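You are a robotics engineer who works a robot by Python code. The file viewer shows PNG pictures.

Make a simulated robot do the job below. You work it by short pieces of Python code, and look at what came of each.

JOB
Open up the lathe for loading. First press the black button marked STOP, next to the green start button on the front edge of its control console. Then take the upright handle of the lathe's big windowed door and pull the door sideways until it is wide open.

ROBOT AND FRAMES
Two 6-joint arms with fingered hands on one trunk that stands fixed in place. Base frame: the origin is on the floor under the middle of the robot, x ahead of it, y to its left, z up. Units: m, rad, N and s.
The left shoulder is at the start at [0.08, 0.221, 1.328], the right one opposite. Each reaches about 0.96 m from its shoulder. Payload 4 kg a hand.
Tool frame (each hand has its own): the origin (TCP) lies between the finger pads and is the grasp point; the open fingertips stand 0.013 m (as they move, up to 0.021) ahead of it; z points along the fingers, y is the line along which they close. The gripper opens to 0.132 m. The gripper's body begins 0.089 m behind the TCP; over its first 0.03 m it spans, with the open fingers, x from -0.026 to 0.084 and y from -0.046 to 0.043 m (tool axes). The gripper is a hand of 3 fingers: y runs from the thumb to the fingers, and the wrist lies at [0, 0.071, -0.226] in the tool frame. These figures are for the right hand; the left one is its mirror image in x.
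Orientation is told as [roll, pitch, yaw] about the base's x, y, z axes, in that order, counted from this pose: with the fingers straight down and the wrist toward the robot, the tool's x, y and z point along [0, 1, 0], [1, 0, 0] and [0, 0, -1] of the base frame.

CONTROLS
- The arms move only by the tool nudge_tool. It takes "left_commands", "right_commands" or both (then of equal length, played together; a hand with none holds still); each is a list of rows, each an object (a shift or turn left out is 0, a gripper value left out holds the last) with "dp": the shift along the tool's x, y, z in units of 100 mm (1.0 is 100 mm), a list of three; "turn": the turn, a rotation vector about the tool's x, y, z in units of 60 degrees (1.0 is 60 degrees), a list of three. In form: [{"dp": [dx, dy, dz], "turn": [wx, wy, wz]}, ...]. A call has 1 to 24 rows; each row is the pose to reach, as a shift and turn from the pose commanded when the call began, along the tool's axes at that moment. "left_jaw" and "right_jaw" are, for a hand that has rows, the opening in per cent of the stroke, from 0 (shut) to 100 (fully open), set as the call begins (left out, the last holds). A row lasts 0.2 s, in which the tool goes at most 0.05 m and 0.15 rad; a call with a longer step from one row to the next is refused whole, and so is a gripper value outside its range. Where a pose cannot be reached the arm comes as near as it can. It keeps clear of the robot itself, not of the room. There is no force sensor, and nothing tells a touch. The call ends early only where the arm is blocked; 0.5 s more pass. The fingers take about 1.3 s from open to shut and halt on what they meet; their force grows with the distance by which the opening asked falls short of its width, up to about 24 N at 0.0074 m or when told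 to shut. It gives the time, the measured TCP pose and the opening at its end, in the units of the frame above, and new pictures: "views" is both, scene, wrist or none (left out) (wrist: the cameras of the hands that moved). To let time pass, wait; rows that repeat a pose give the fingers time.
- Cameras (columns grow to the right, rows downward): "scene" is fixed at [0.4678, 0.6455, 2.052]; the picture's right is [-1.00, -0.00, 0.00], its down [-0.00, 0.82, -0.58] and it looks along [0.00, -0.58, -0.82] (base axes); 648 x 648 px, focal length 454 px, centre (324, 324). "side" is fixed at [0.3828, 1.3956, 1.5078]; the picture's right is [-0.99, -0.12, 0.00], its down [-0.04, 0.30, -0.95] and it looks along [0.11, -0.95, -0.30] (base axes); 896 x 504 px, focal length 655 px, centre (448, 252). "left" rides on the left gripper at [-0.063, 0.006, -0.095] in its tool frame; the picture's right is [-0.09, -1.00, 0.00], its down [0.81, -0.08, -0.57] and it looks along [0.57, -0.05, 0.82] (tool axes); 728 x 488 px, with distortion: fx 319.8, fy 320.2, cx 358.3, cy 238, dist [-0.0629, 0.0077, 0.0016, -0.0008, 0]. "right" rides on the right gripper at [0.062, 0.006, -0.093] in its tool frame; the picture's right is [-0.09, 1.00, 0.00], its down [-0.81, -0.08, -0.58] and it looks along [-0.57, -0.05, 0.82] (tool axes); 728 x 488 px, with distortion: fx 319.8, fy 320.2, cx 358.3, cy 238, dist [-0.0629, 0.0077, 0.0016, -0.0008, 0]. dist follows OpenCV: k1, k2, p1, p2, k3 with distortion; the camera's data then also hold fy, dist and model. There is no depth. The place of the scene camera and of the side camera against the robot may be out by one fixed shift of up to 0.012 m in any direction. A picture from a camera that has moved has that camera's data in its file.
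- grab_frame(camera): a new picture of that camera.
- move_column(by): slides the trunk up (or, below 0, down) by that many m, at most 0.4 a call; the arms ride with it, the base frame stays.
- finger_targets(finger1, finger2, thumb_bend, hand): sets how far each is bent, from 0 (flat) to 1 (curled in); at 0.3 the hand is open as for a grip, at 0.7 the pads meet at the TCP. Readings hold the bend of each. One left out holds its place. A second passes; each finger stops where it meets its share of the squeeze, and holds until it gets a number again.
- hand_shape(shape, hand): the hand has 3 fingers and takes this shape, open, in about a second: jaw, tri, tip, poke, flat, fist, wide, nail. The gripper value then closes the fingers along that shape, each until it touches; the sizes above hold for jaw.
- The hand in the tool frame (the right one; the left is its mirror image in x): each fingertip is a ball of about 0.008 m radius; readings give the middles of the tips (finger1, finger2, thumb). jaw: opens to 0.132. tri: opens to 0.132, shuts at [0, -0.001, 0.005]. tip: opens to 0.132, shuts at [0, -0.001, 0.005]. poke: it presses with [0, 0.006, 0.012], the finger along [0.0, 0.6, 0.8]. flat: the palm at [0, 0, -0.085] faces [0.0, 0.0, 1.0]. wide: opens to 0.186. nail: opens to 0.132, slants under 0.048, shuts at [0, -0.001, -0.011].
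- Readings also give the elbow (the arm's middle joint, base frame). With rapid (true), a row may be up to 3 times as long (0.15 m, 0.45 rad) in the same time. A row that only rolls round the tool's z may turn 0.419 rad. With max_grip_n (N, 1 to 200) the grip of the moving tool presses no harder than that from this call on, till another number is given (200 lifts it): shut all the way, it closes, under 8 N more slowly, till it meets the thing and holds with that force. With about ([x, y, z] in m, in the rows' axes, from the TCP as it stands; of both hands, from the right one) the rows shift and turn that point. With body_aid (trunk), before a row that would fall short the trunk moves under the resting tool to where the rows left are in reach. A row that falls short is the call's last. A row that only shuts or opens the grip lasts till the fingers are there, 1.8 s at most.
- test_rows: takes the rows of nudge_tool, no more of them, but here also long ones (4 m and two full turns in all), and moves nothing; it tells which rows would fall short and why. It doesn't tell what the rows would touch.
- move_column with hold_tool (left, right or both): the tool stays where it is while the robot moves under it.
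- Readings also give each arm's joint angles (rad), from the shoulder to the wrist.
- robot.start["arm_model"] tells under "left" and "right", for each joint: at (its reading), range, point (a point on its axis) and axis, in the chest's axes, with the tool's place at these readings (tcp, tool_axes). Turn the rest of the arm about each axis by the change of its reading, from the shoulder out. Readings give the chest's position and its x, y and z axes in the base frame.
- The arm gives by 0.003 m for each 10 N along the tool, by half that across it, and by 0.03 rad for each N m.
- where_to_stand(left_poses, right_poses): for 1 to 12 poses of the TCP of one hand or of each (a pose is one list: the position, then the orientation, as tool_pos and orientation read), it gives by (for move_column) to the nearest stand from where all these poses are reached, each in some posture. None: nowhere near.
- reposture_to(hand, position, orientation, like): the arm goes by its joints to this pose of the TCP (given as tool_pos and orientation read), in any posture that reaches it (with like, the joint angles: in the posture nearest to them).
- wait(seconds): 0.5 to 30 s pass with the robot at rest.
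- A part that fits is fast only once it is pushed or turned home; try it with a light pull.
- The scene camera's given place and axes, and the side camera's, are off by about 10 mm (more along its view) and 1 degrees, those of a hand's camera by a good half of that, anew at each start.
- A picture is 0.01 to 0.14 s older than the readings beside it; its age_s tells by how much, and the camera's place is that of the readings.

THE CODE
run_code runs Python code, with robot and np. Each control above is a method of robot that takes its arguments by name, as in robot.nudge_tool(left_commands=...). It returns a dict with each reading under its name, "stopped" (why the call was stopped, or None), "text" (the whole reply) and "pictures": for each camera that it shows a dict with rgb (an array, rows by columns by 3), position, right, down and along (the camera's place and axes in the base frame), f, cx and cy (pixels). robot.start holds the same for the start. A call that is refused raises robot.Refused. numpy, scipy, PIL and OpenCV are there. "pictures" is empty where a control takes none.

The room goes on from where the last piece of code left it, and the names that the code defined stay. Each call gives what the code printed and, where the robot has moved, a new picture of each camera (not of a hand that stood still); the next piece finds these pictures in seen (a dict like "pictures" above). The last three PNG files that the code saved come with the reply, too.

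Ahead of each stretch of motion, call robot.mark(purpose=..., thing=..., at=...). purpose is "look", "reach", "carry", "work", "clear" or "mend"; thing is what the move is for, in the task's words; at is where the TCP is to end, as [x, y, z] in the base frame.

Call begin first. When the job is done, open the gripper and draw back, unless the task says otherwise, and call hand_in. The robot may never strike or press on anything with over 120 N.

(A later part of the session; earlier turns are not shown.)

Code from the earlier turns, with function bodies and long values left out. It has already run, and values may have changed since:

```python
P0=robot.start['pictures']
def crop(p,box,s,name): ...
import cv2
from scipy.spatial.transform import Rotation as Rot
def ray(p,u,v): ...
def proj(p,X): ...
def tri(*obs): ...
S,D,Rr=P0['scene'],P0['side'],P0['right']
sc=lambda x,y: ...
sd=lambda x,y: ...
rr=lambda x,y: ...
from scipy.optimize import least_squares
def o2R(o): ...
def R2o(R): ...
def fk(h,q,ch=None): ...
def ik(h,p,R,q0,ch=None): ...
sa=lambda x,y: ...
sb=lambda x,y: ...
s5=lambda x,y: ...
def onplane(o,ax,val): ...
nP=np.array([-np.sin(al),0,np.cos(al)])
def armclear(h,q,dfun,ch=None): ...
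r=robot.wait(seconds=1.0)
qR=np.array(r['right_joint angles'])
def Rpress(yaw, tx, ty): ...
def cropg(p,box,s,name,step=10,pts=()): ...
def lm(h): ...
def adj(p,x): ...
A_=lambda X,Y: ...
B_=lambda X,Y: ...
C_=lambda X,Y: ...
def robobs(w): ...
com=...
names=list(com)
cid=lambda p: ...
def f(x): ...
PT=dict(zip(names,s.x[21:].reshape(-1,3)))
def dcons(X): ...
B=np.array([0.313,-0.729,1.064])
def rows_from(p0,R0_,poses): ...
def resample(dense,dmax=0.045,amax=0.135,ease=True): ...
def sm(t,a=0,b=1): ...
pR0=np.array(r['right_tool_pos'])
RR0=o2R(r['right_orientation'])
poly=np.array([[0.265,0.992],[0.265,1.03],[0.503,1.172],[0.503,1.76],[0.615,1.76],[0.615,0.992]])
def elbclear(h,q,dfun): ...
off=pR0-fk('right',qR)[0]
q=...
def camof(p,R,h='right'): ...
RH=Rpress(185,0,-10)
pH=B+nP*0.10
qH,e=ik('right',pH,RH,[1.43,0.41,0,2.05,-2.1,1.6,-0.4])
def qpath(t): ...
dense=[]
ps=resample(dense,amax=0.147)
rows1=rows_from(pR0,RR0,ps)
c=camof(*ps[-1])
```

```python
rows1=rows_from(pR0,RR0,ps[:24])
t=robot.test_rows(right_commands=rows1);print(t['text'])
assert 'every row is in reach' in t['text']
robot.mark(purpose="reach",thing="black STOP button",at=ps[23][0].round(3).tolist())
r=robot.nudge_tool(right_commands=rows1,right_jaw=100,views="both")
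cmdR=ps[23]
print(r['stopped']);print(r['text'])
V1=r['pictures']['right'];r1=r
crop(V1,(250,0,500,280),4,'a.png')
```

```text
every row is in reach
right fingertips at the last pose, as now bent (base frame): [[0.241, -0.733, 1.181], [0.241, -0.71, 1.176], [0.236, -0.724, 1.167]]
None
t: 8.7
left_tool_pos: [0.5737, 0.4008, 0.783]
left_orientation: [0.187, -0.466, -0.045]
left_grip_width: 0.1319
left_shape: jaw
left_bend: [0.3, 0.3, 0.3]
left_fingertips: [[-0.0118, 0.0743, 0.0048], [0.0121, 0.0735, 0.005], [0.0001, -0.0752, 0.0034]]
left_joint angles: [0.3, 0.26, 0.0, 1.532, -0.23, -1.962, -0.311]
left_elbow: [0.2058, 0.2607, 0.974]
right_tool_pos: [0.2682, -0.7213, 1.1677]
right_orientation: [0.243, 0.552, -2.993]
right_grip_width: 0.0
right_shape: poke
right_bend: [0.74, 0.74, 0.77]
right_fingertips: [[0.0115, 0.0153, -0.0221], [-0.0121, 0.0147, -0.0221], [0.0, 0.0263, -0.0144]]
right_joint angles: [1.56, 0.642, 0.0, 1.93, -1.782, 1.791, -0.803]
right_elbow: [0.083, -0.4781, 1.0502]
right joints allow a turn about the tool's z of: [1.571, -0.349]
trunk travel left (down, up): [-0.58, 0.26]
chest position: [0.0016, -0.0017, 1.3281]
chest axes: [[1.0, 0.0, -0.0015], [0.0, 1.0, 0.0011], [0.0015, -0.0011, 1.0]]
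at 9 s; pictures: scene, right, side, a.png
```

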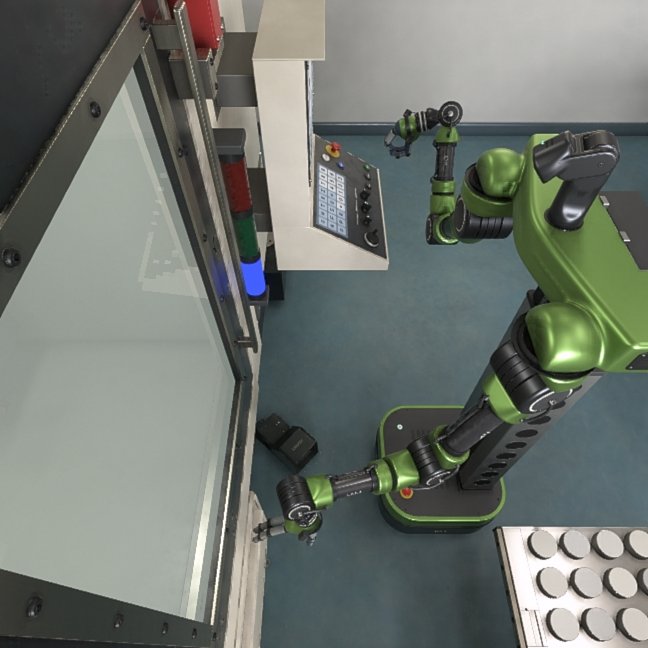

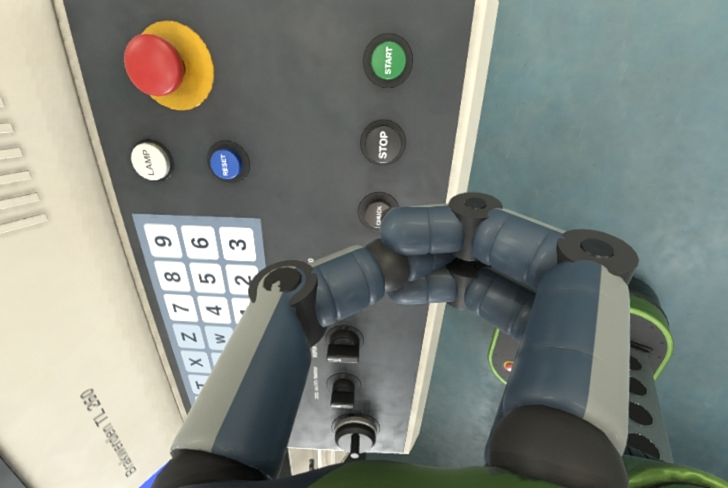

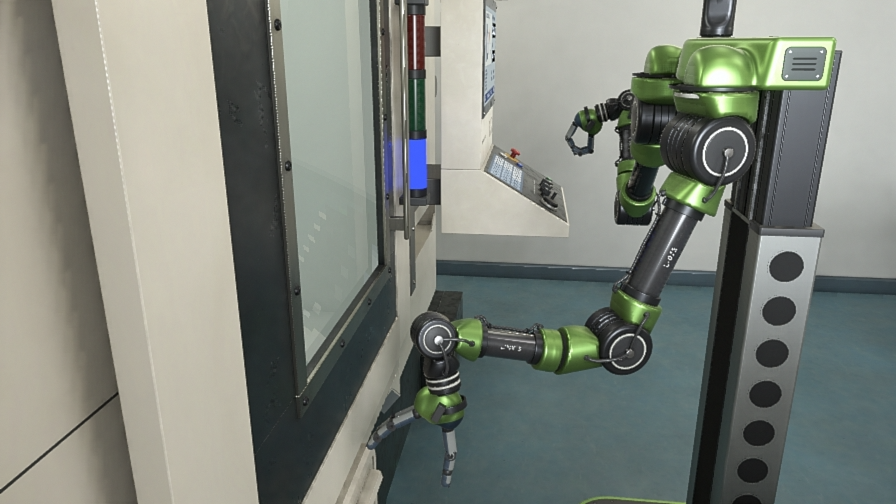

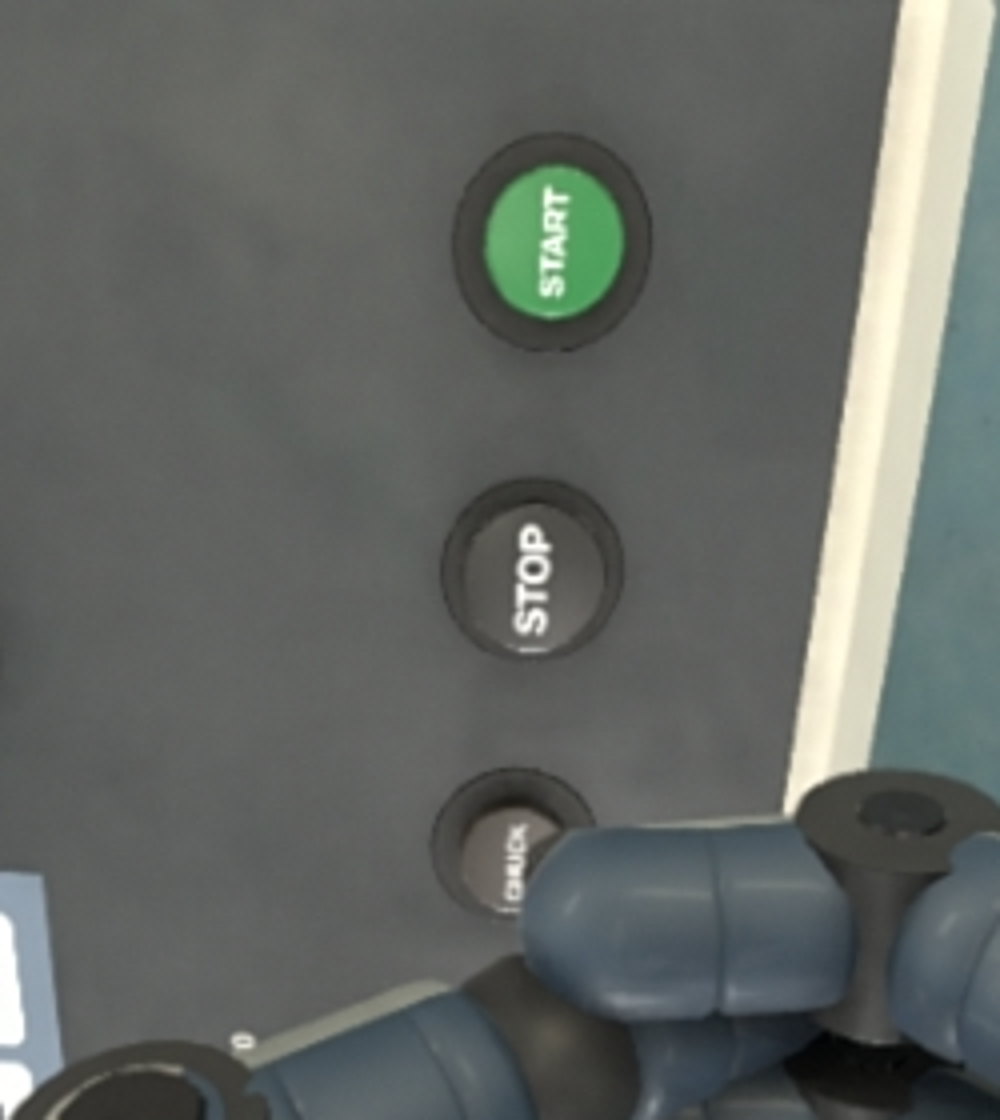

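```python
robot.mark(purpose="mend",thing="thumb set out for the STOP button",at=r['right_tool_pos'])
r=robot.finger_targets(finger1=0.3,finger2=0.3,thumb_bend=0.62,hand="right")
for k in ['stopped','right_bend','right_fingertips','right_grip_width','right_tool_pos','right_orientation']: print(k,r[k])
g=robot.grab_frame(camera="right");V2=g['pictures']['right'];r2=r
cropg(V2,(100,0,520,330),2.8,'a.png',20)
g=robot.grab_frame(camera="scene");S2=g['pictures']['scene']
cropg(S2,(300,100,460,280),6,'b.png',10)
```

```text
stopped None
right_bend [0.74, 0.74, 0.83]
right_fingertips [[0.0119, 0.0106, -0.0146], [-0.012, 0.011, -0.0151], [0.0003, 0.018, -0.0112]]
right_grip_width 0.0
right_tool_pos [0.2683, -0.7213, 1.1677]
right_orientation [0.243, 0.552, -2.993]
at 10 s; pictures: scene, side, a.png, b.png
```

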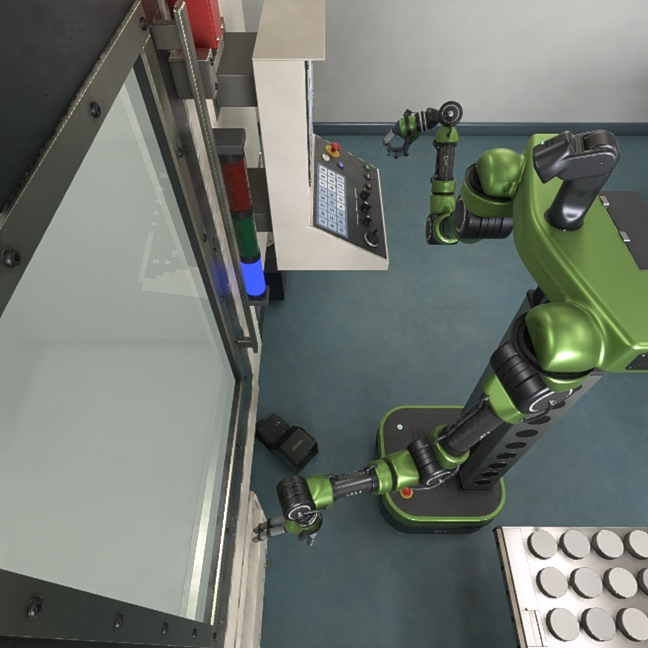

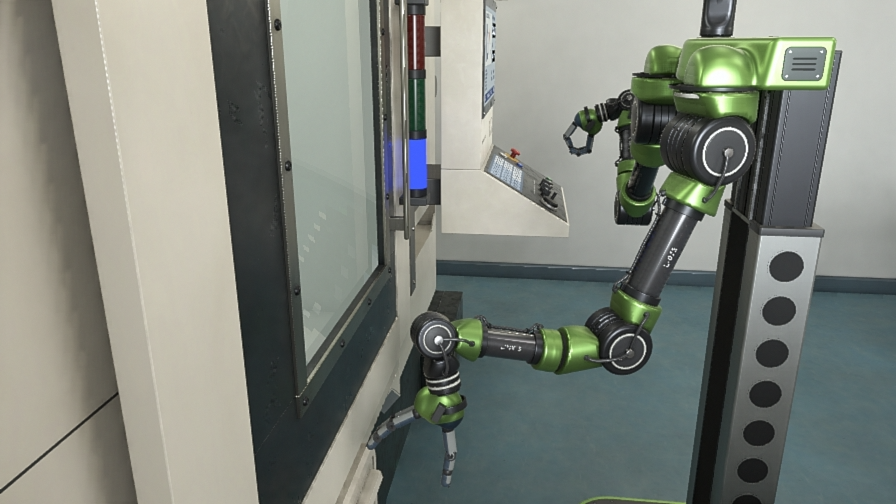

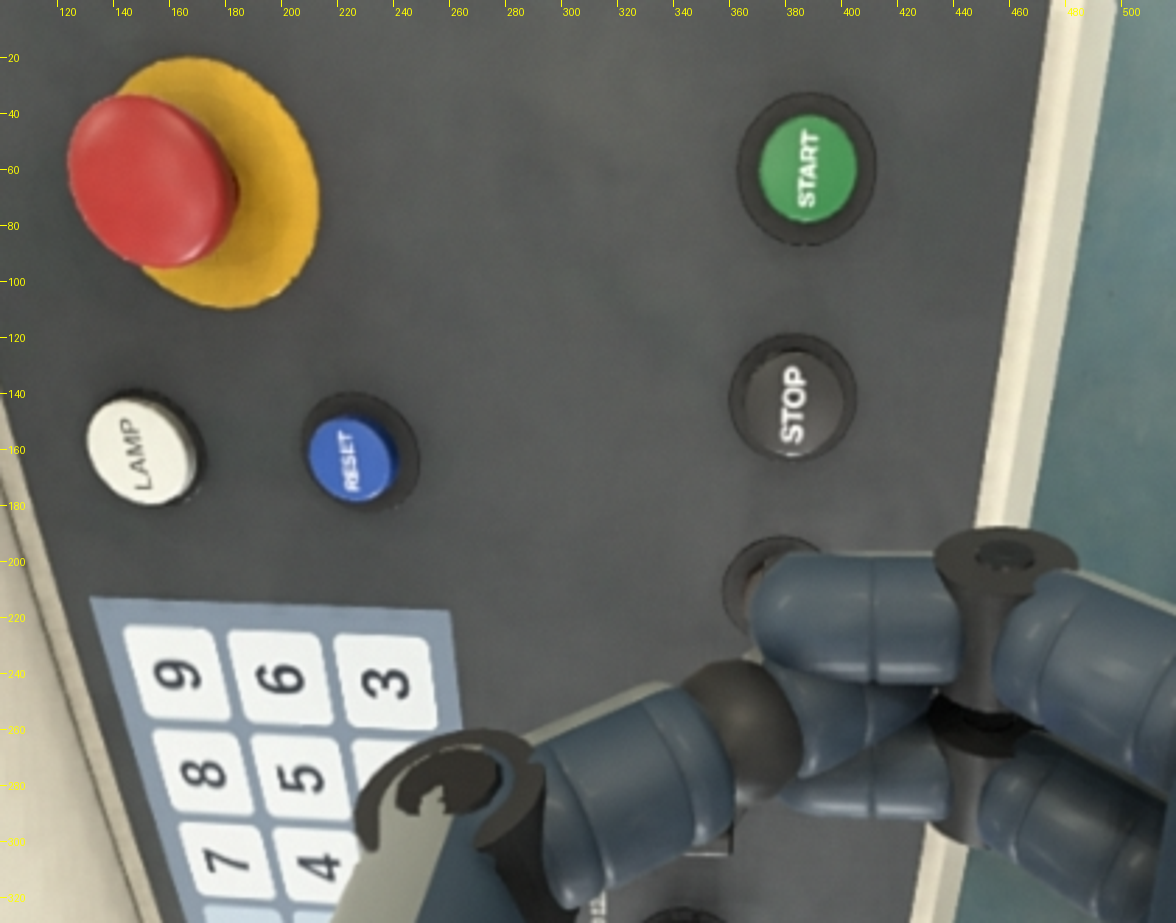

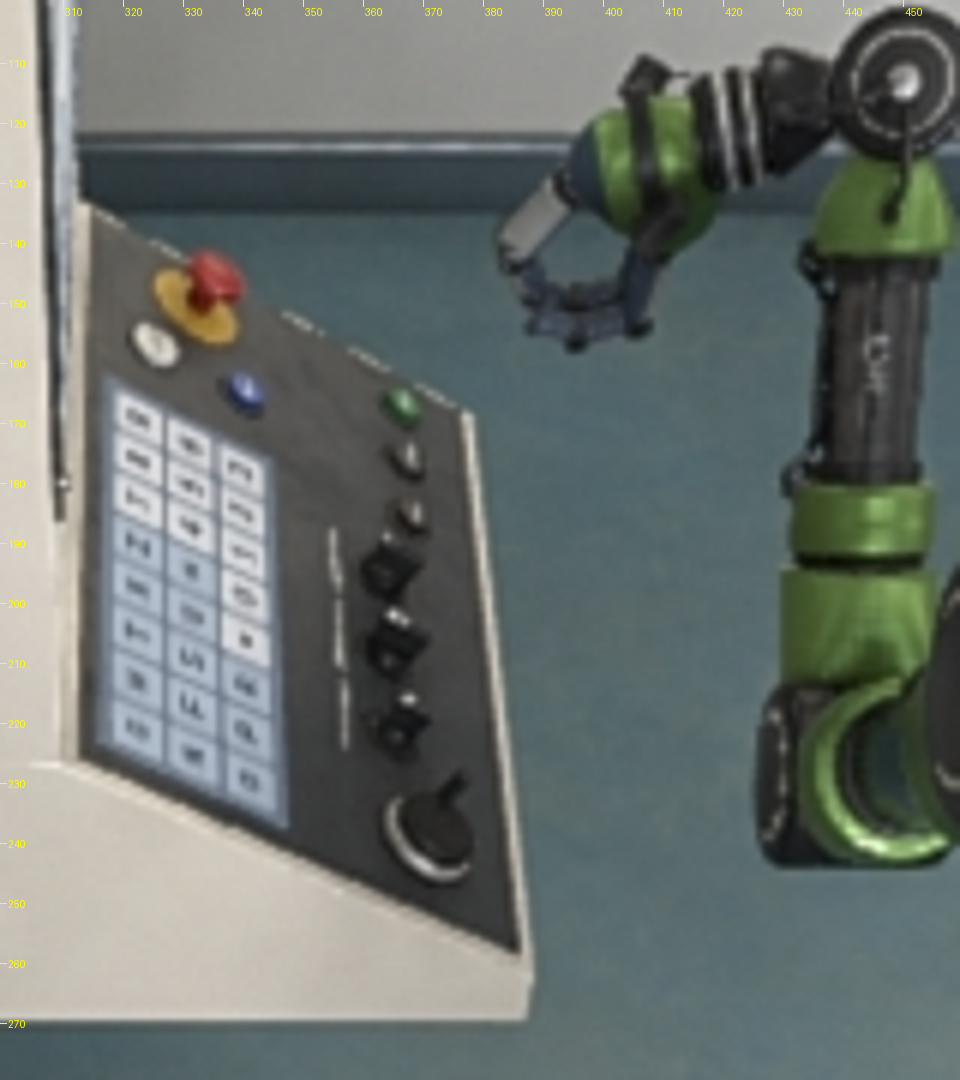

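```python
r=robot.hand_shape(shape="jaw",hand="right")
for k in ['stopped','right_shape','right_bend','right_fingertips','right_grip_width','right_tool_pos','right_orientation']: print(k,r[k])
```

```text
stopped None
right_shape jaw
right_bend [0.33, 0.33, 0.3]
right_fingertips [[0.0124, 0.0687, 0.0069], [-0.0114, 0.0697, 0.0062], [0.0001, -0.0715, 0.0049]]
right_grip_width 0.1298
right_tool_pos [0.2682, -0.7213, 1.1677]
right_orientation [0.243, 0.552, -2.993]
at 11 s; pictures: scene, right, side
```

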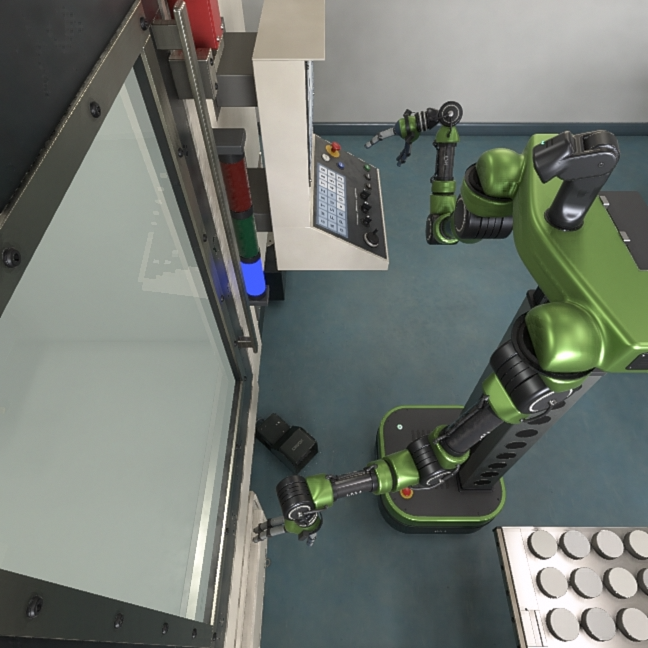

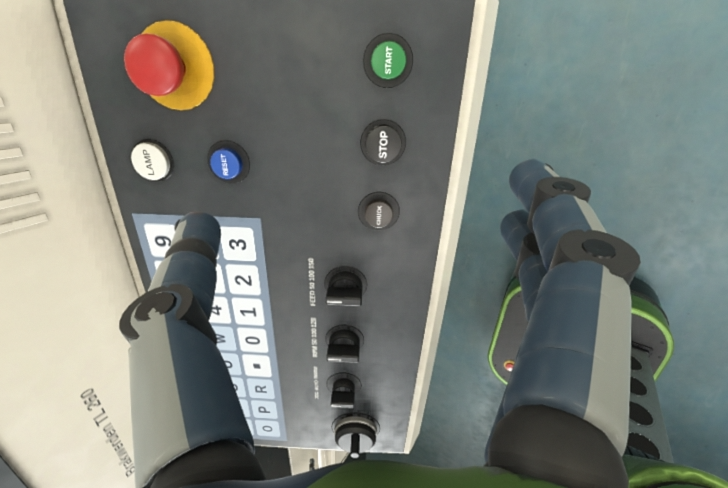

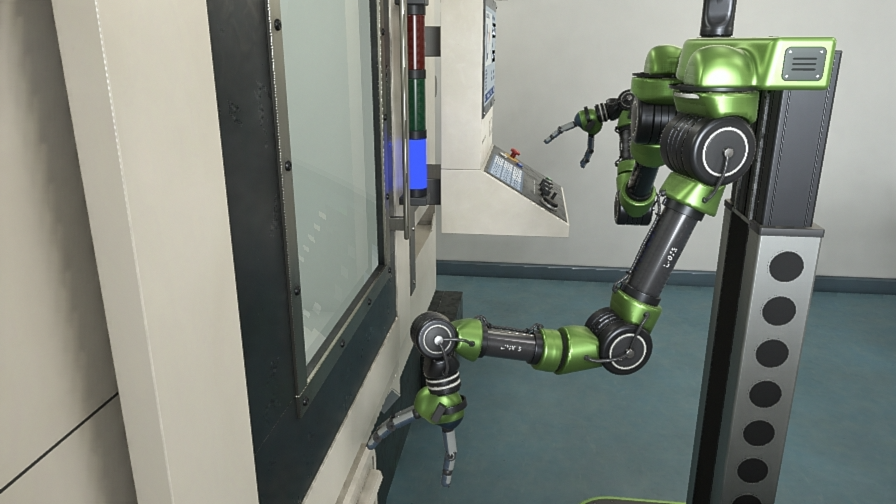

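```python
V3=seen['right']
def adjh(p,Rt,x):
    R=Rt@Rot.from_rotvec(x[:3]).as_matrix()@Rt.T; q=dict(p)
    for k in ['right','down','along']: q[k]=R@np.array(p[k])
    q['position']=np.array(p['position'])+Rt@x[3:6]; return q
RT0=o2R(robot.start['right_orientation']);RT2=o2R(r2['right_orientation'])
v2=lambda X,Y:(V2,100+X/2.8-.5,Y/2.8-.5); s6=lambda X,Y:(S,300+X/6-.5,100+Y/6-.5); r12=lambda X,Y:(Rr,390+X/12-.5,290+Y/12-.5)
com['green']=[s6(403,403),sd(567,538),r12(298,708),v2(808,168)]
com['b2']=[s6(407,456),r12(305,535),v2(793,403)]
com['b3']=[s6(413,513),r12(305,335),(V2,379,215)]
com['reset']=[s6(245,388),rr(443,716),v2(351,459),(D,470+400/8-.5,130+273/8-.5)]
com['white']=[s6(156,344),rr(575,761),v2(141,451),(D,470+268/8-.5,130+194/8-.5)]
com['kp1']=[s6(272,460),rr(419,634),v2(449,610)]
com['kp2']=[s6(106,375),v2(90,597)]
com['kp3']=[s6(289,829),(V2,287,441),(D,470+415/8-.5,130+497/8-.5)]
com.pop('estop',None)
hands=[(V2,RT2)]
def bundle(extra=None):
    global names
    names=list(com); X0=np.array([tri(*com[n])[0] for n in names])
    def f(x):
        cams={id(S):adj(S,x[:6]),id(D):adj(D,x[6:12]),id(Rr):adjh(Rr,RT0,x[12:18])}
        for V,RT in hands: cams[id(V)]=adjh(V,RT,x[12:18])
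        w=x[18:21];X=x[21:].reshape(-1,3)
        e=[x[0:3]/0.012,x[3:6]/0.01,x[6:9]/0.012,x[9:12]/0.01,x[12:15]/0.007,x[15:18]/0.004,(w-0.05)/0.03]
        for c,P,uv in robobs(w): e.append((proj(cams[id([S,D][c])],P)-uv)/1.0)
        for n,P in zip(names,X):
            for o in com[n]: e.append((proj(cams[id(o[0])],P)-o[1:])/0.8)
        return np.concatenate(e)
    s=least_squares(f,np.r_[np.zeros(18),.05,.05,.05,X0.ravel()])
    cov=np.linalg.inv(s.jac.T@s.jac); sd_=np.sqrt(np.diag(cov))
    print(s.cost,s.x[:21].round(4),np.abs(s.fun).max())
    return s.x,dict(zip(names,s.x[21:].reshape(-1,3))),dict(zip(names,sd_[21:].reshape(-1,3)))
xx,PT,SD=bundle()
for n in names: print(n,PT[n],SD[n])
nn=np.cross(PT['kp2']-PT['kp1'],PT['kp3']-PT['kp1']);nn/=np.linalg.norm(nn);print(nn,[(PT[n]-PT['kp1'])@nn for n in['green','b2','b3','reset','white']])
p_=np.array(robot.start['right_tool_pos'])
tips=[p_+RT0@np.array(t) for t in robot.start['right_fingertips']]
cropg(Rr,(120,130,640,330),2.2,'a.png',20,[proj(Rr,t) for t in tips]+[proj(adjh(Rr,RT0,xx[12:18]),t) for t in tips])
```

```text
26.926777396189298 [-0.0043  0.0014 -0.0054  0.0014 -0.0077  0.0162  0.0041  0.0024  0.0062
 -0.0032 -0.0061 -0.0043 -0.003  -0.0041  0.0025  0.0026  0.0023 -0.0113
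  0.0365  0.0488  0.0564] 2.8367433042964
green [ 0.313  -0.7835  1.0629] [0.0017 0.0021 0.0026]
cfar [ 0.2656 -0.8246  1.0266] [0.0021 0.0076 0.0047]
white [ 0.4623 -0.7138  1.1499] [0.0019 0.002  0.0021]
b2 [ 0.3126 -0.7314  1.0643] [0.0016 0.0018 0.0026]
b3 [ 0.312  -0.6787  1.0645] [0.0014 0.0016 0.0024]
cnt [ 0.2661 -0.3511  1.0261] [0.002  0.0057 0.0036]
cnb [ 0.2653 -0.3495  0.9926] [0.002  0.0057 0.0037]
cbb [ 0.615  -0.3498  0.9906] [0.0021 0.0059 0.0039]
cst [ 0.51   -0.3474  1.1704] [0.0018 0.0055 0.0032]
hb [0.6442 0.0178 1.0836] [0.0016 0.0038 0.0028]
blue [ 0.6383 -0.0999  1.1683] [0.0017 0.0043 0.0028]
s1 [0.675  0.0594 1.0206] [0.0017 0.0037 0.0029]
s2 [0.6744 0.2448 1.0211] [0.0016 0.0029 0.0026]
s3 [0.6758 0.4301 1.0219] [0.0015 0.0023 0.0024]
s4 [0.676  0.6168 1.023 ] [0.0016 0.0019 0.0022]
s5 [0.6767 0.6153 1.1872] [0.0017 0.0019 0.0021]
s6 [0.6765 0.6144 1.3534] [0.0019 0.0022 0.0021]
s7 [0.6766 0.6134 1.5189] [0.0022 0.0025 0.0022]
broot [0.6815 0.0066 1.113 ] [0.0017 0.0039 0.0028]
reset [ 0.41   -0.7136  1.1218] [0.0018 0.0019 0.0021]
kp1 [ 0.3969 -0.6694  1.1061] [0.0017 0.0017 0.0022]
kp2 [ 0.4897 -0.6693  1.1615] [0.0027 0.0022 0.0022]
kp3 [ 0.3966 -0.3744  1.1058] [0.0014 0.0026 0.0018]
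[-0.5125  0.0003  0.8587] [np.float64(0.00584221008641536), np.float64(0.007301146867021963), np.float64(0.00780833897397611), np.float64(0.00670019035309078), np.float64(0.004120201606365047)]
at 11 s; pictures: a.png
```

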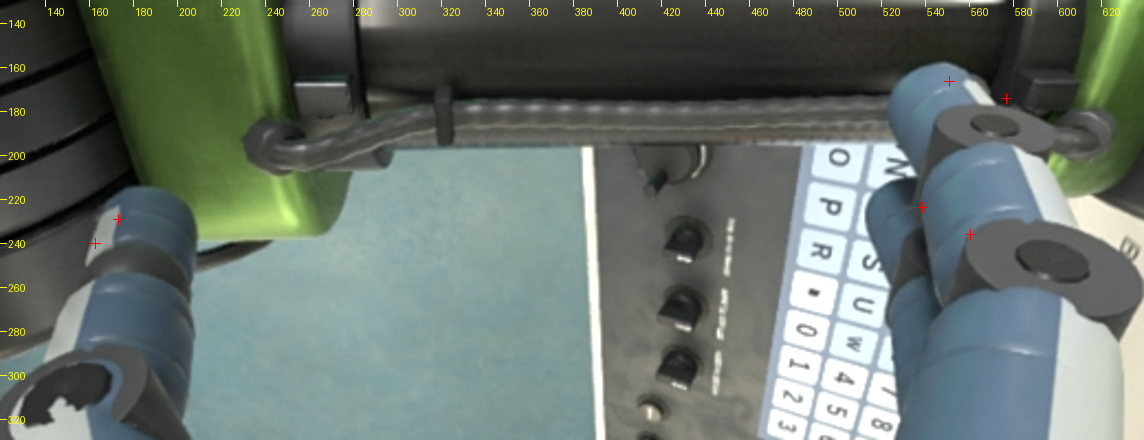

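```python
def ballpts(c,X,rad=0.008,n=24):
    d=X-c['position'];d/=np.linalg.norm(d);e1=np.cross(d,[0,0,1]);e1/=np.linalg.norm(e1);e2=np.cross(d,e1)
    return [proj(c,X+rad*(np.cos(t)*e1+np.sin(t)*e2)) for t in np.linspace(0,2*np.pi,n,endpoint=False)]
tipobs=[(Rr,RT0,tips[2],(187,233)),(Rr,RT0,tips[0],(546,179)),(Rr,RT0,tips[1],(532,229))]
def bundle():
    global names
    names=list(com); X0=np.array([tri(*com[n])[0] for n in names])
    def f(x):
        cams={id(S):adj(S,x[:6]),id(D):adj(D,x[6:12]),id(Rr):adjh(Rr,RT0,x[12:18])}
        for V,RT in hands: cams[id(V)]=adjh(V,RT,x[12:18])
        w=x[18:21];X=x[21:].reshape(-1,3)
        e=[x[0:3]/0.012,x[3:6]/0.01,x[6:9]/0.012,x[9:12]/0.01,x[12:15]/0.007,x[15:18]/0.008,(w-0.05)/0.03]
        for c,P,uv in robobs(w): e.append((proj(cams[id([S,D][c])],P)-uv)/1.0)
        for V,RT,P,uv in tipobs: e.append((proj(cams[id(V)],P)-uv)/2.5)
        for n,P in zip(names,X):
            for o in com[n]: e.append((proj(cams[id(o[0])],P)-o[1:])/0.8)
        return np.concatenate(e)
    s=least_squares(f,np.r_[np.zeros(18),.05,.05,.05,X0.ravel()])
    cov=np.linalg.inv(s.jac.T@s.jac); sd_=np.sqrt(np.diag(cov))
    print(s.cost,s.x[:21].round(4),np.abs(s.fun).max())
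    return s.x,dict(zip(names,s.x[21:].reshape(-1,3))),dict(zip(names,sd_[21:].reshape(-1,3)))
xx,PT,SD=bundle()
for n in ['green','b2','b3','reset','kp1','cfar','hb','broot','s1']: print(n,PT[n],SD[n])
c=adjh(Rr,RT0,xx[12:18])
cropg(Rr,(120,130,640,330),2.2,'a.png',20,sum([ballpts(c,t,n=12) for t in tips],[]))
```

```text
25.474194725944034 [-0.0097  0.0001 -0.0035 -0.0005 -0.0014  0.0136  0.0017  0.0012  0.008
 -0.0057 -0.005  -0.007  -0.0044 -0.0097  0.0006  0.0092  0.0009 -0.0155
  0.0373  0.0488  0.057 ] 2.2861831194006186
green [ 0.314  -0.7882  1.064 ] [0.0013 0.0009 0.0023]
b2 [ 0.3134 -0.735   1.0655] [0.0012 0.0008 0.0022]
b3 [ 0.3126 -0.6811  1.0658] [0.0011 0.0009 0.0019]
reset [ 0.4125 -0.7166  1.1242] [0.0015 0.001  0.0014]
kp1 [ 0.3991 -0.6716  1.1084] [0.0014 0.001  0.0015]
cfar [ 0.2667 -0.83    1.0278] [0.0019 0.0074 0.0045]
hb [0.6445 0.0192 1.0848] [0.0016 0.0038 0.0027]
broot [0.6818 0.0082 1.1142] [0.0017 0.0038 0.0027]
s1 [0.6753 0.0606 1.0217] [0.0017 0.0037 0.0029]
at 11 s; pictures: a.png
```

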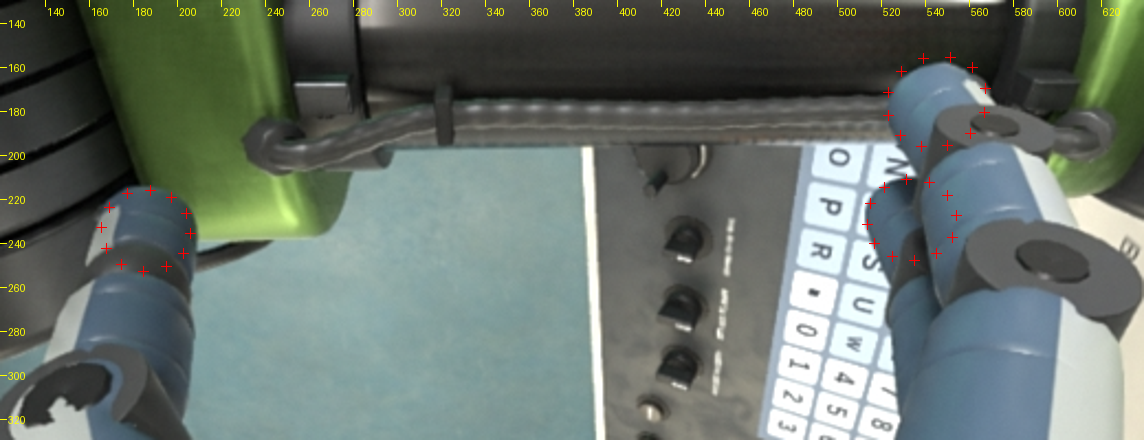

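```python
B=PT['b2'].copy(); nP=np.array([-0.514,0,0.858]);nP/=np.linalg.norm(nP)
th=np.array([0,-0.048,0.011])
pT=B+nP*(0.008+0.02)-RH@th
def line(p0,R0_,p1,R1,n=30,bend=None):
    rv=Rot.from_matrix(R0_.T@R1).as_rotvec();out=[]
    for t in np.linspace(0,1,n):
        p=p0+(p1-p0)*t if bend is None else (1-t)**2*p0+2*t*(1-t)*bend+t*t*p1
        out.append((p,R0_@Rot.from_rotvec(rv*t).as_matrix()))
    return out
ps=resample(line(cmdR[0],cmdR[1],pT,RH,bend=pT+nP*0.04),dmax=0.025)
rows=rows_from(*cmdR,ps)
q,e=ik('right',pT,RH,r['right_joint angles']);print(q,e,armclear('right',q,dcons),pT,len(rows))
print('fingers clearance',[dcons(pT+RH@np.array([x,0.048,0.011]))-0.008 for x in(-.012,.012)])
t=robot.test_rows(right_commands=rows);print(t['text'])
assert 'every row is in reach' in t['text']
robot.mark(purpose="reach",thing="black STOP button",at=pT.round(3).tolist())
r=robot.nudge_tool(right_commands=rows,right_jaw=60,views="both");cmdR=ps[-1]
for k in ['stopped','right_bend','right_fingertips','right_grip_width','right_tool_pos','right_orientation','right_joint angles']: print(k,r[k])
V4=r['pictures']['right'];RT4=o2R(r['right_orientation']);r4=r
c=adjh(V4,RT4,xx[12:18]);tp=np.array(r['right_tool_pos'])+RT4@np.array(r['right_fingertips'][2])
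print('thumb rel',tp-B,(tp-B)@nP)
cropg(V4,(100,0,460,360),3,'a.png',20,[proj(c,PT[n]) for n in['green','b2','b3','reset','kp1']]+ballpts(c,tp,n=12))
```

```text
[ 1.5775  0.4968  0.      1.8488 -1.8578  1.7447 -1.0141] 7.940184601406881e-14 {'upper': 0.137, 'elbow': 0.097, 'fore': 0.143, 'wrist': 0.214, 'hand': 0.108} [ 0.2522 -0.7372  1.0746] 6
fingers clearance [0.04103869592733215, 0.04243293119388779]
every row is in reach
right fingertips at the last pose, as now bent (base frame): [[0.193, -0.757, 1.037], [0.194, -0.734, 1.033], [0.314, -0.733, 1.107]]
stopped None
right_bend [0.46, 0.46, 0.46]
right_fingertips [[0.012, 0.0477, 0.0051], [-0.0116, 0.0464, 0.0057], [0.0003, -0.0492, 0.0033]]
right_grip_width 0.078
right_tool_pos [0.2501, -0.7388, 1.0741]
right_orientation [0.229, 0.525, -3.041]
right_joint angles [1.587, 0.497, 0.0, 1.852, -1.854, 1.751, -1.016]
thumb rel [-0.0193 -0.0004  0.0305] 0.03609321726475997
at 13 s; pictures: scene, right, side, a.png
```

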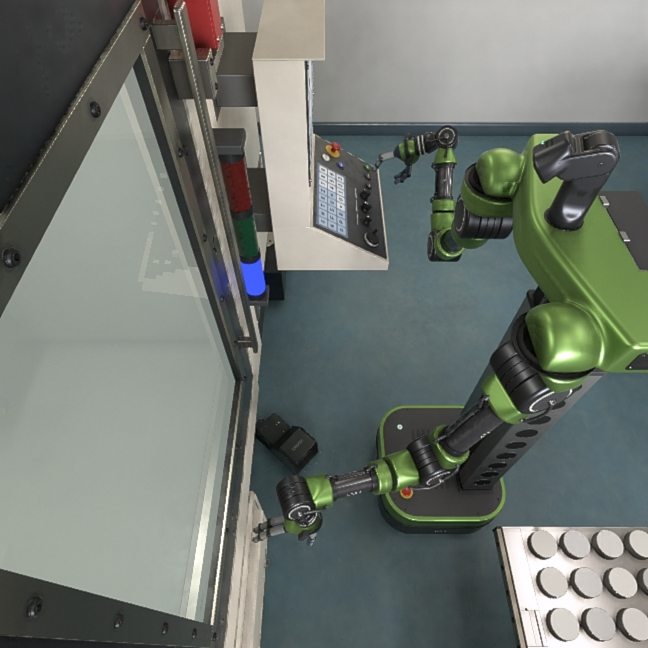

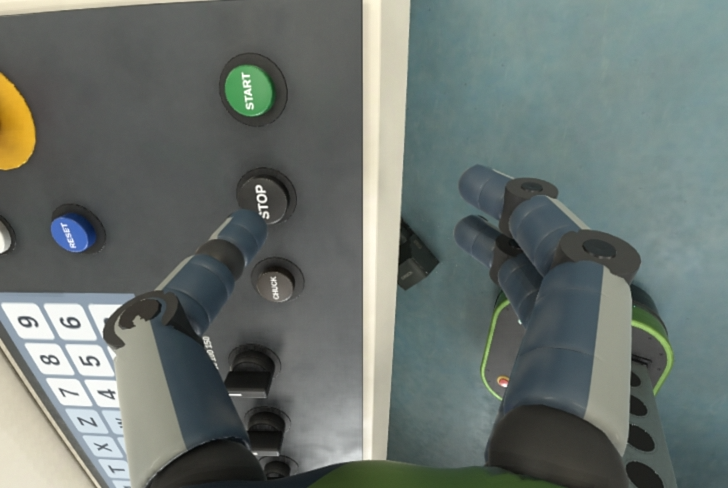

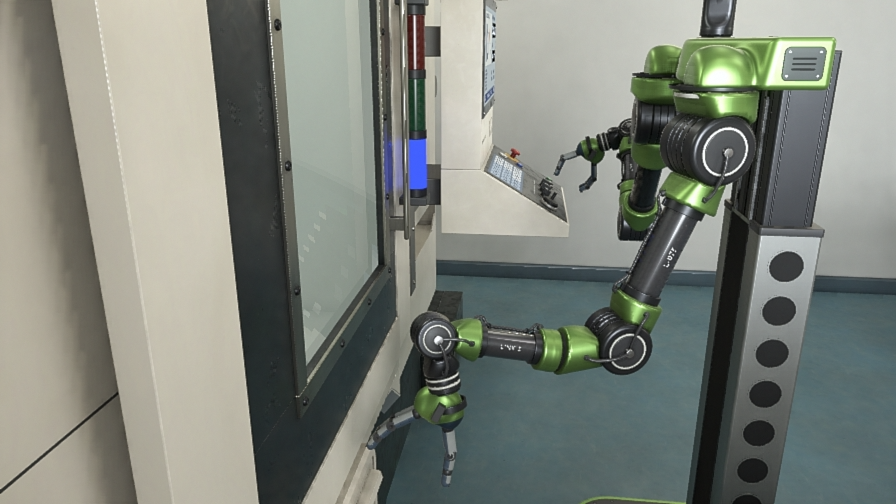

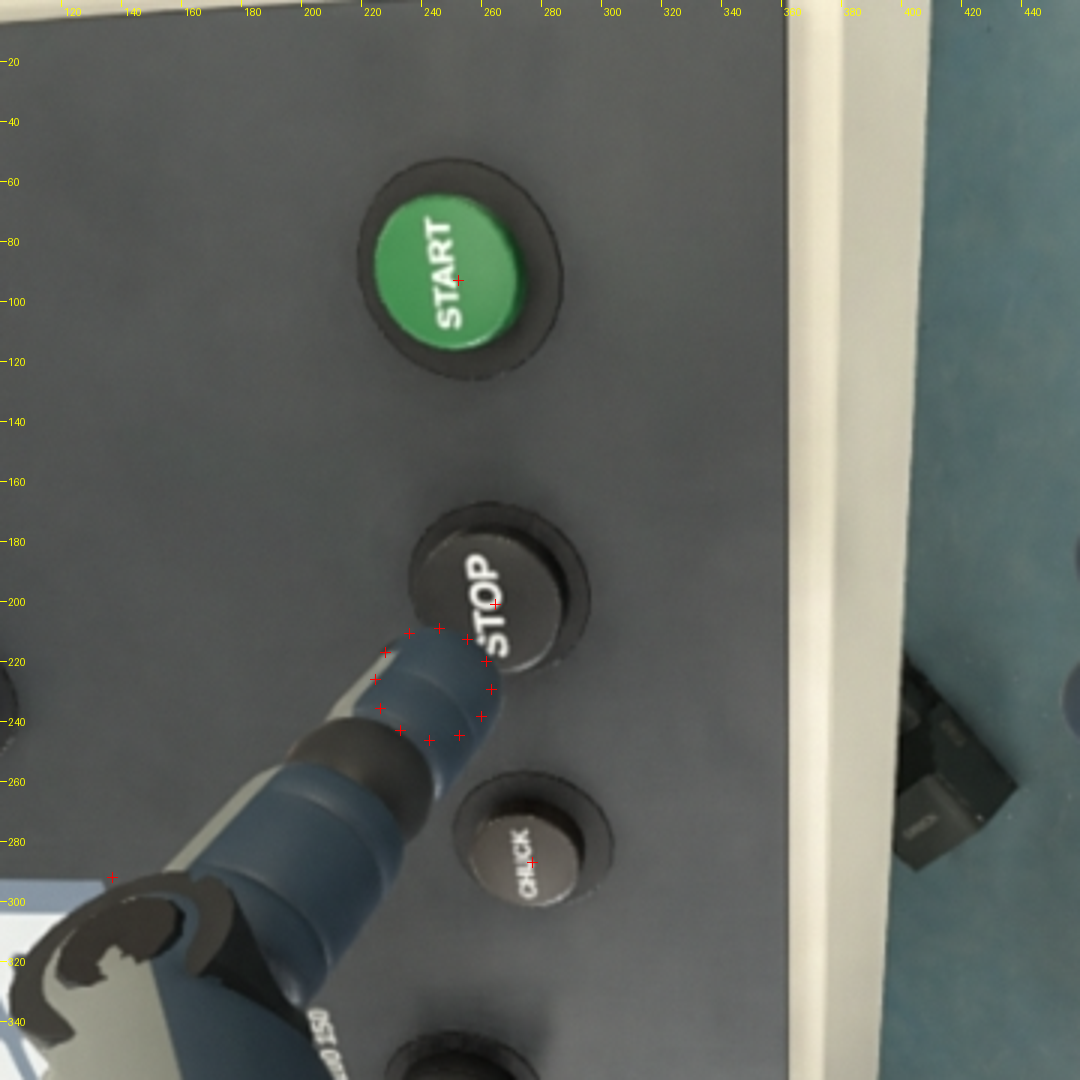

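```python
v4=lambda X,Y:(V4,100+X/3-.5,Y/3-.5)
hands.append((V4,RT4))
com['green'].append(v4(446,272));com['b2'].append(v4(487,603));com['b3'].append(v4(524,860));com['reset'].append((V4,70.5,233));com['kp1'].append(v4(102,880))
tipobs.append((V4,RT4,tp,(247,228)))
xx,PT,SD=bundle()
for n in ['green','b2','b3','reset','kp1','cfar','hb','broot','s1']: print(n,PT[n],SD[n])
B=PT['b2'].copy();uP=np.cross([0,1,0],nP)
print('thumb rel: normal,slope,y',(tp-B)@nP,(tp-B)@uP,(tp-B)[1])
print('height of tops over keypad plane',[(PT[n]-PT['kp1'])@nP for n in['green','b2','b3','reset']])
c=adjh(V4,RT4,xx[12:18])
print([ (proj(c,PT[n])-com[n][-1][1:]).round(1) for n in['green','b2','b3','reset','kp1']])
print(cmdR[0],r['right_tool_pos'],R2o(cmdR[1]))
crop(seen['side'],(470,0,510,130),8,'a.png')
```

```text
38.592942862883746 [-0.0114  0.0007 -0.0038  0.0001  0.0004  0.0125  0.0002  0.0016  0.0075
 -0.005  -0.0045 -0.0089  0.0022 -0.0127 -0.0044  0.0087  0.001  -0.0148
  0.0376  0.0489  0.0571] 2.245305783446611
green [ 0.3143 -0.7878  1.0665] [0.001  0.0006 0.0012]
b2 [ 0.3135 -0.7347  1.0675] [0.0009 0.0006 0.0012]
b3 [ 0.3126 -0.6814  1.0676] [0.0009 0.0008 0.0012]
reset [ 0.4115 -0.7161  1.1265] [0.0011 0.0008 0.001 ]
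kp1 [ 0.398  -0.6708  1.1106] [0.0011 0.0009 0.001 ]
cfar [ 0.2667 -0.8305  1.0294] [0.0017 0.0073 0.0044]
hb [0.6443 0.0196 1.085 ] [0.0016 0.0038 0.0027]
broot [0.6816 0.0086 1.1145] [0.0017 0.0038 0.0027]
s1 [0.6751 0.0608 1.0219] [0.0017 0.0037 0.0029]
thumb rel: normal,slope,y 0.03446511453337275 -0.0019211072655279423 -0.0006871168842753628
height of tops over keypad plane [np.float64(0.00522632250159256), np.float64(0.006429886021521437), np.float64(0.007006386714292789), np.float64(0.006681530075970817)]
[array([0.5, 1.1]), array([0.2, 0.4]), array([0.5, 0.5]), array([1. , 0.6]), array([ 0.6, -0.1])]
[ 0.2522 -0.7372  1.0746] [0.2501, -0.7388, 1.0741] [ 0.2256  0.5289 -3.042 ]
at 13 s; pictures: a.png
```

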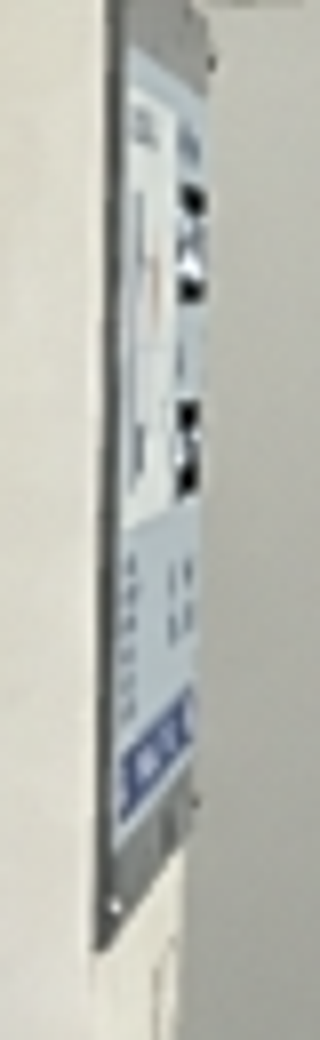

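```python
lat=0.0019*uP+np.array([0,0.0007,0])
ps=[(cmdR[0]+lat*min(1,d/0.018)-nP*d,cmdR[1]) for d in [0.009,0.019,0.026,0.030,0.0338]]
rows=rows_from(*cmdR,ps)
robot.mark(purpose="work",thing="black STOP button",at=ps[-1][0].round(3).tolist())
r=robot.nudge_tool(right_commands=rows,views="both");cmdR=ps[-1]
for k in ['stopped','right_bend','right_fingertips','right_tool_pos','right_orientation']: print(k,r[k])
V5=r['pictures']['right'];RT5=o2R(r['right_orientation'])
c=adjh(V5,RT5,xx[12:18]);tp5=np.array(r['right_tool_pos'])+RT5@np.array(r['right_fingertips'][2])
print('thumb rel: normal,slope,y',(tp5-B)@nP,(tp5-B)@uP,(tp5-B)[1], 'moved',(np.array(r['right_tool_pos'])-r4['right_tool_pos'])@nP)
cropg(V5,(150,40,370,360),3.5,'a.png',20,[proj(c,PT[n]) for n in['green','b2','b3']])
```

```text
stopped None
right_bend [0.46, 0.46, 0.47]
right_fingertips [[0.012, 0.0477, 0.0051], [-0.0116, 0.0464, 0.0057], [0.0003, -0.0492, 0.0033]]
right_tool_pos [0.2666, -0.738, 1.0504]
right_orientation [0.23, 0.535, -3.041]
thumb rel: normal,slope,y 0.006146671895676755 9.122109987284944e-05 8.744867155019431e-05 moved -0.028810414592018215
at 14 s; pictures: scene, right, side, a.png
```

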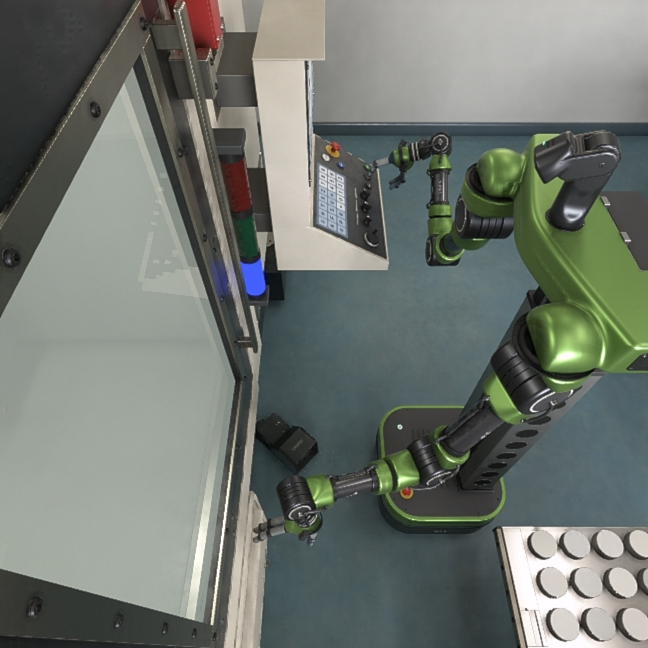

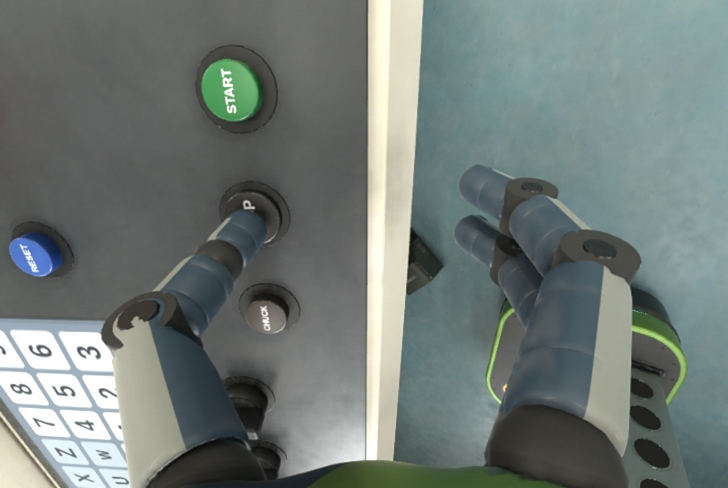

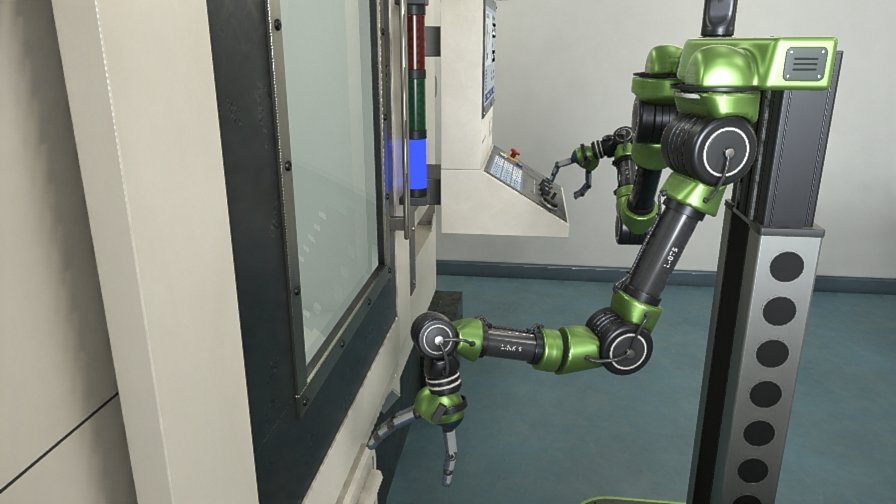

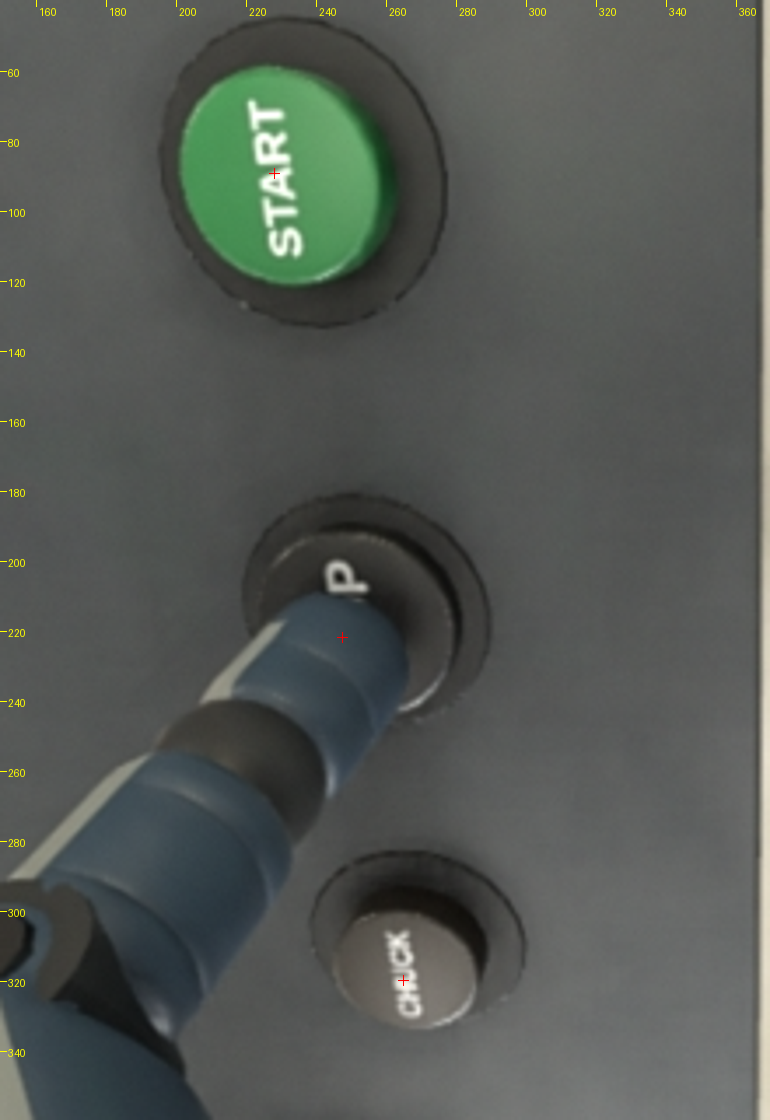

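```python
def circ(c,X,rad,n=36):
    return [proj(c,X+rad*(np.cos(t)*uP+np.sin(t)*np.array([0,1,0]))) for t in np.linspace(0,2*np.pi,n,endpoint=False)]
def show(V,RT,box,s,dd):
    from PIL import ImageDraw
    c=adjh(V,RT,xx[12:18])
    a=np.array(V['rgb']).astype(float);a=np.clip((a/255)**0.8*1.6*255,0,255)
    im=cropg({'rgb':a},box,s,None,10);d=ImageDraw.Draw(im)
    for X,rad,col in dd:
        for u,v in circ(c,X,rad):
            x,y=(u-box[0]+.5)*s,(v-box[1]+.5)*s;d.ellipse([x-1.5,y-1.5,x+1.5,y+1.5],fill=col)
    return im
show(V4,RT4,(220,155,310,245),10,[(B,0.012,'red'),(B-nP*0.006,0.0155,'cyan')]).save('a.png')
show(V5,RT5,(205,170,305,260),10,[(B,0.012,'red'),(B-nP*0.003,0.012,'yellow'),(B-nP*0.006,0.0155,'cyan')]).save('b.png')
g=robot.grab_frame(camera='scene')['pictures']['scene']
a=np.hstack([np.array(S['rgb'])[0:310,130:330],np.array(g['rgb'])[0:310,130:330]])
crop({'rgb':a},(0,0,400,310),3,'c.png')
```

```text
at 14 s; pictures: a.png, b.png, c.png
```

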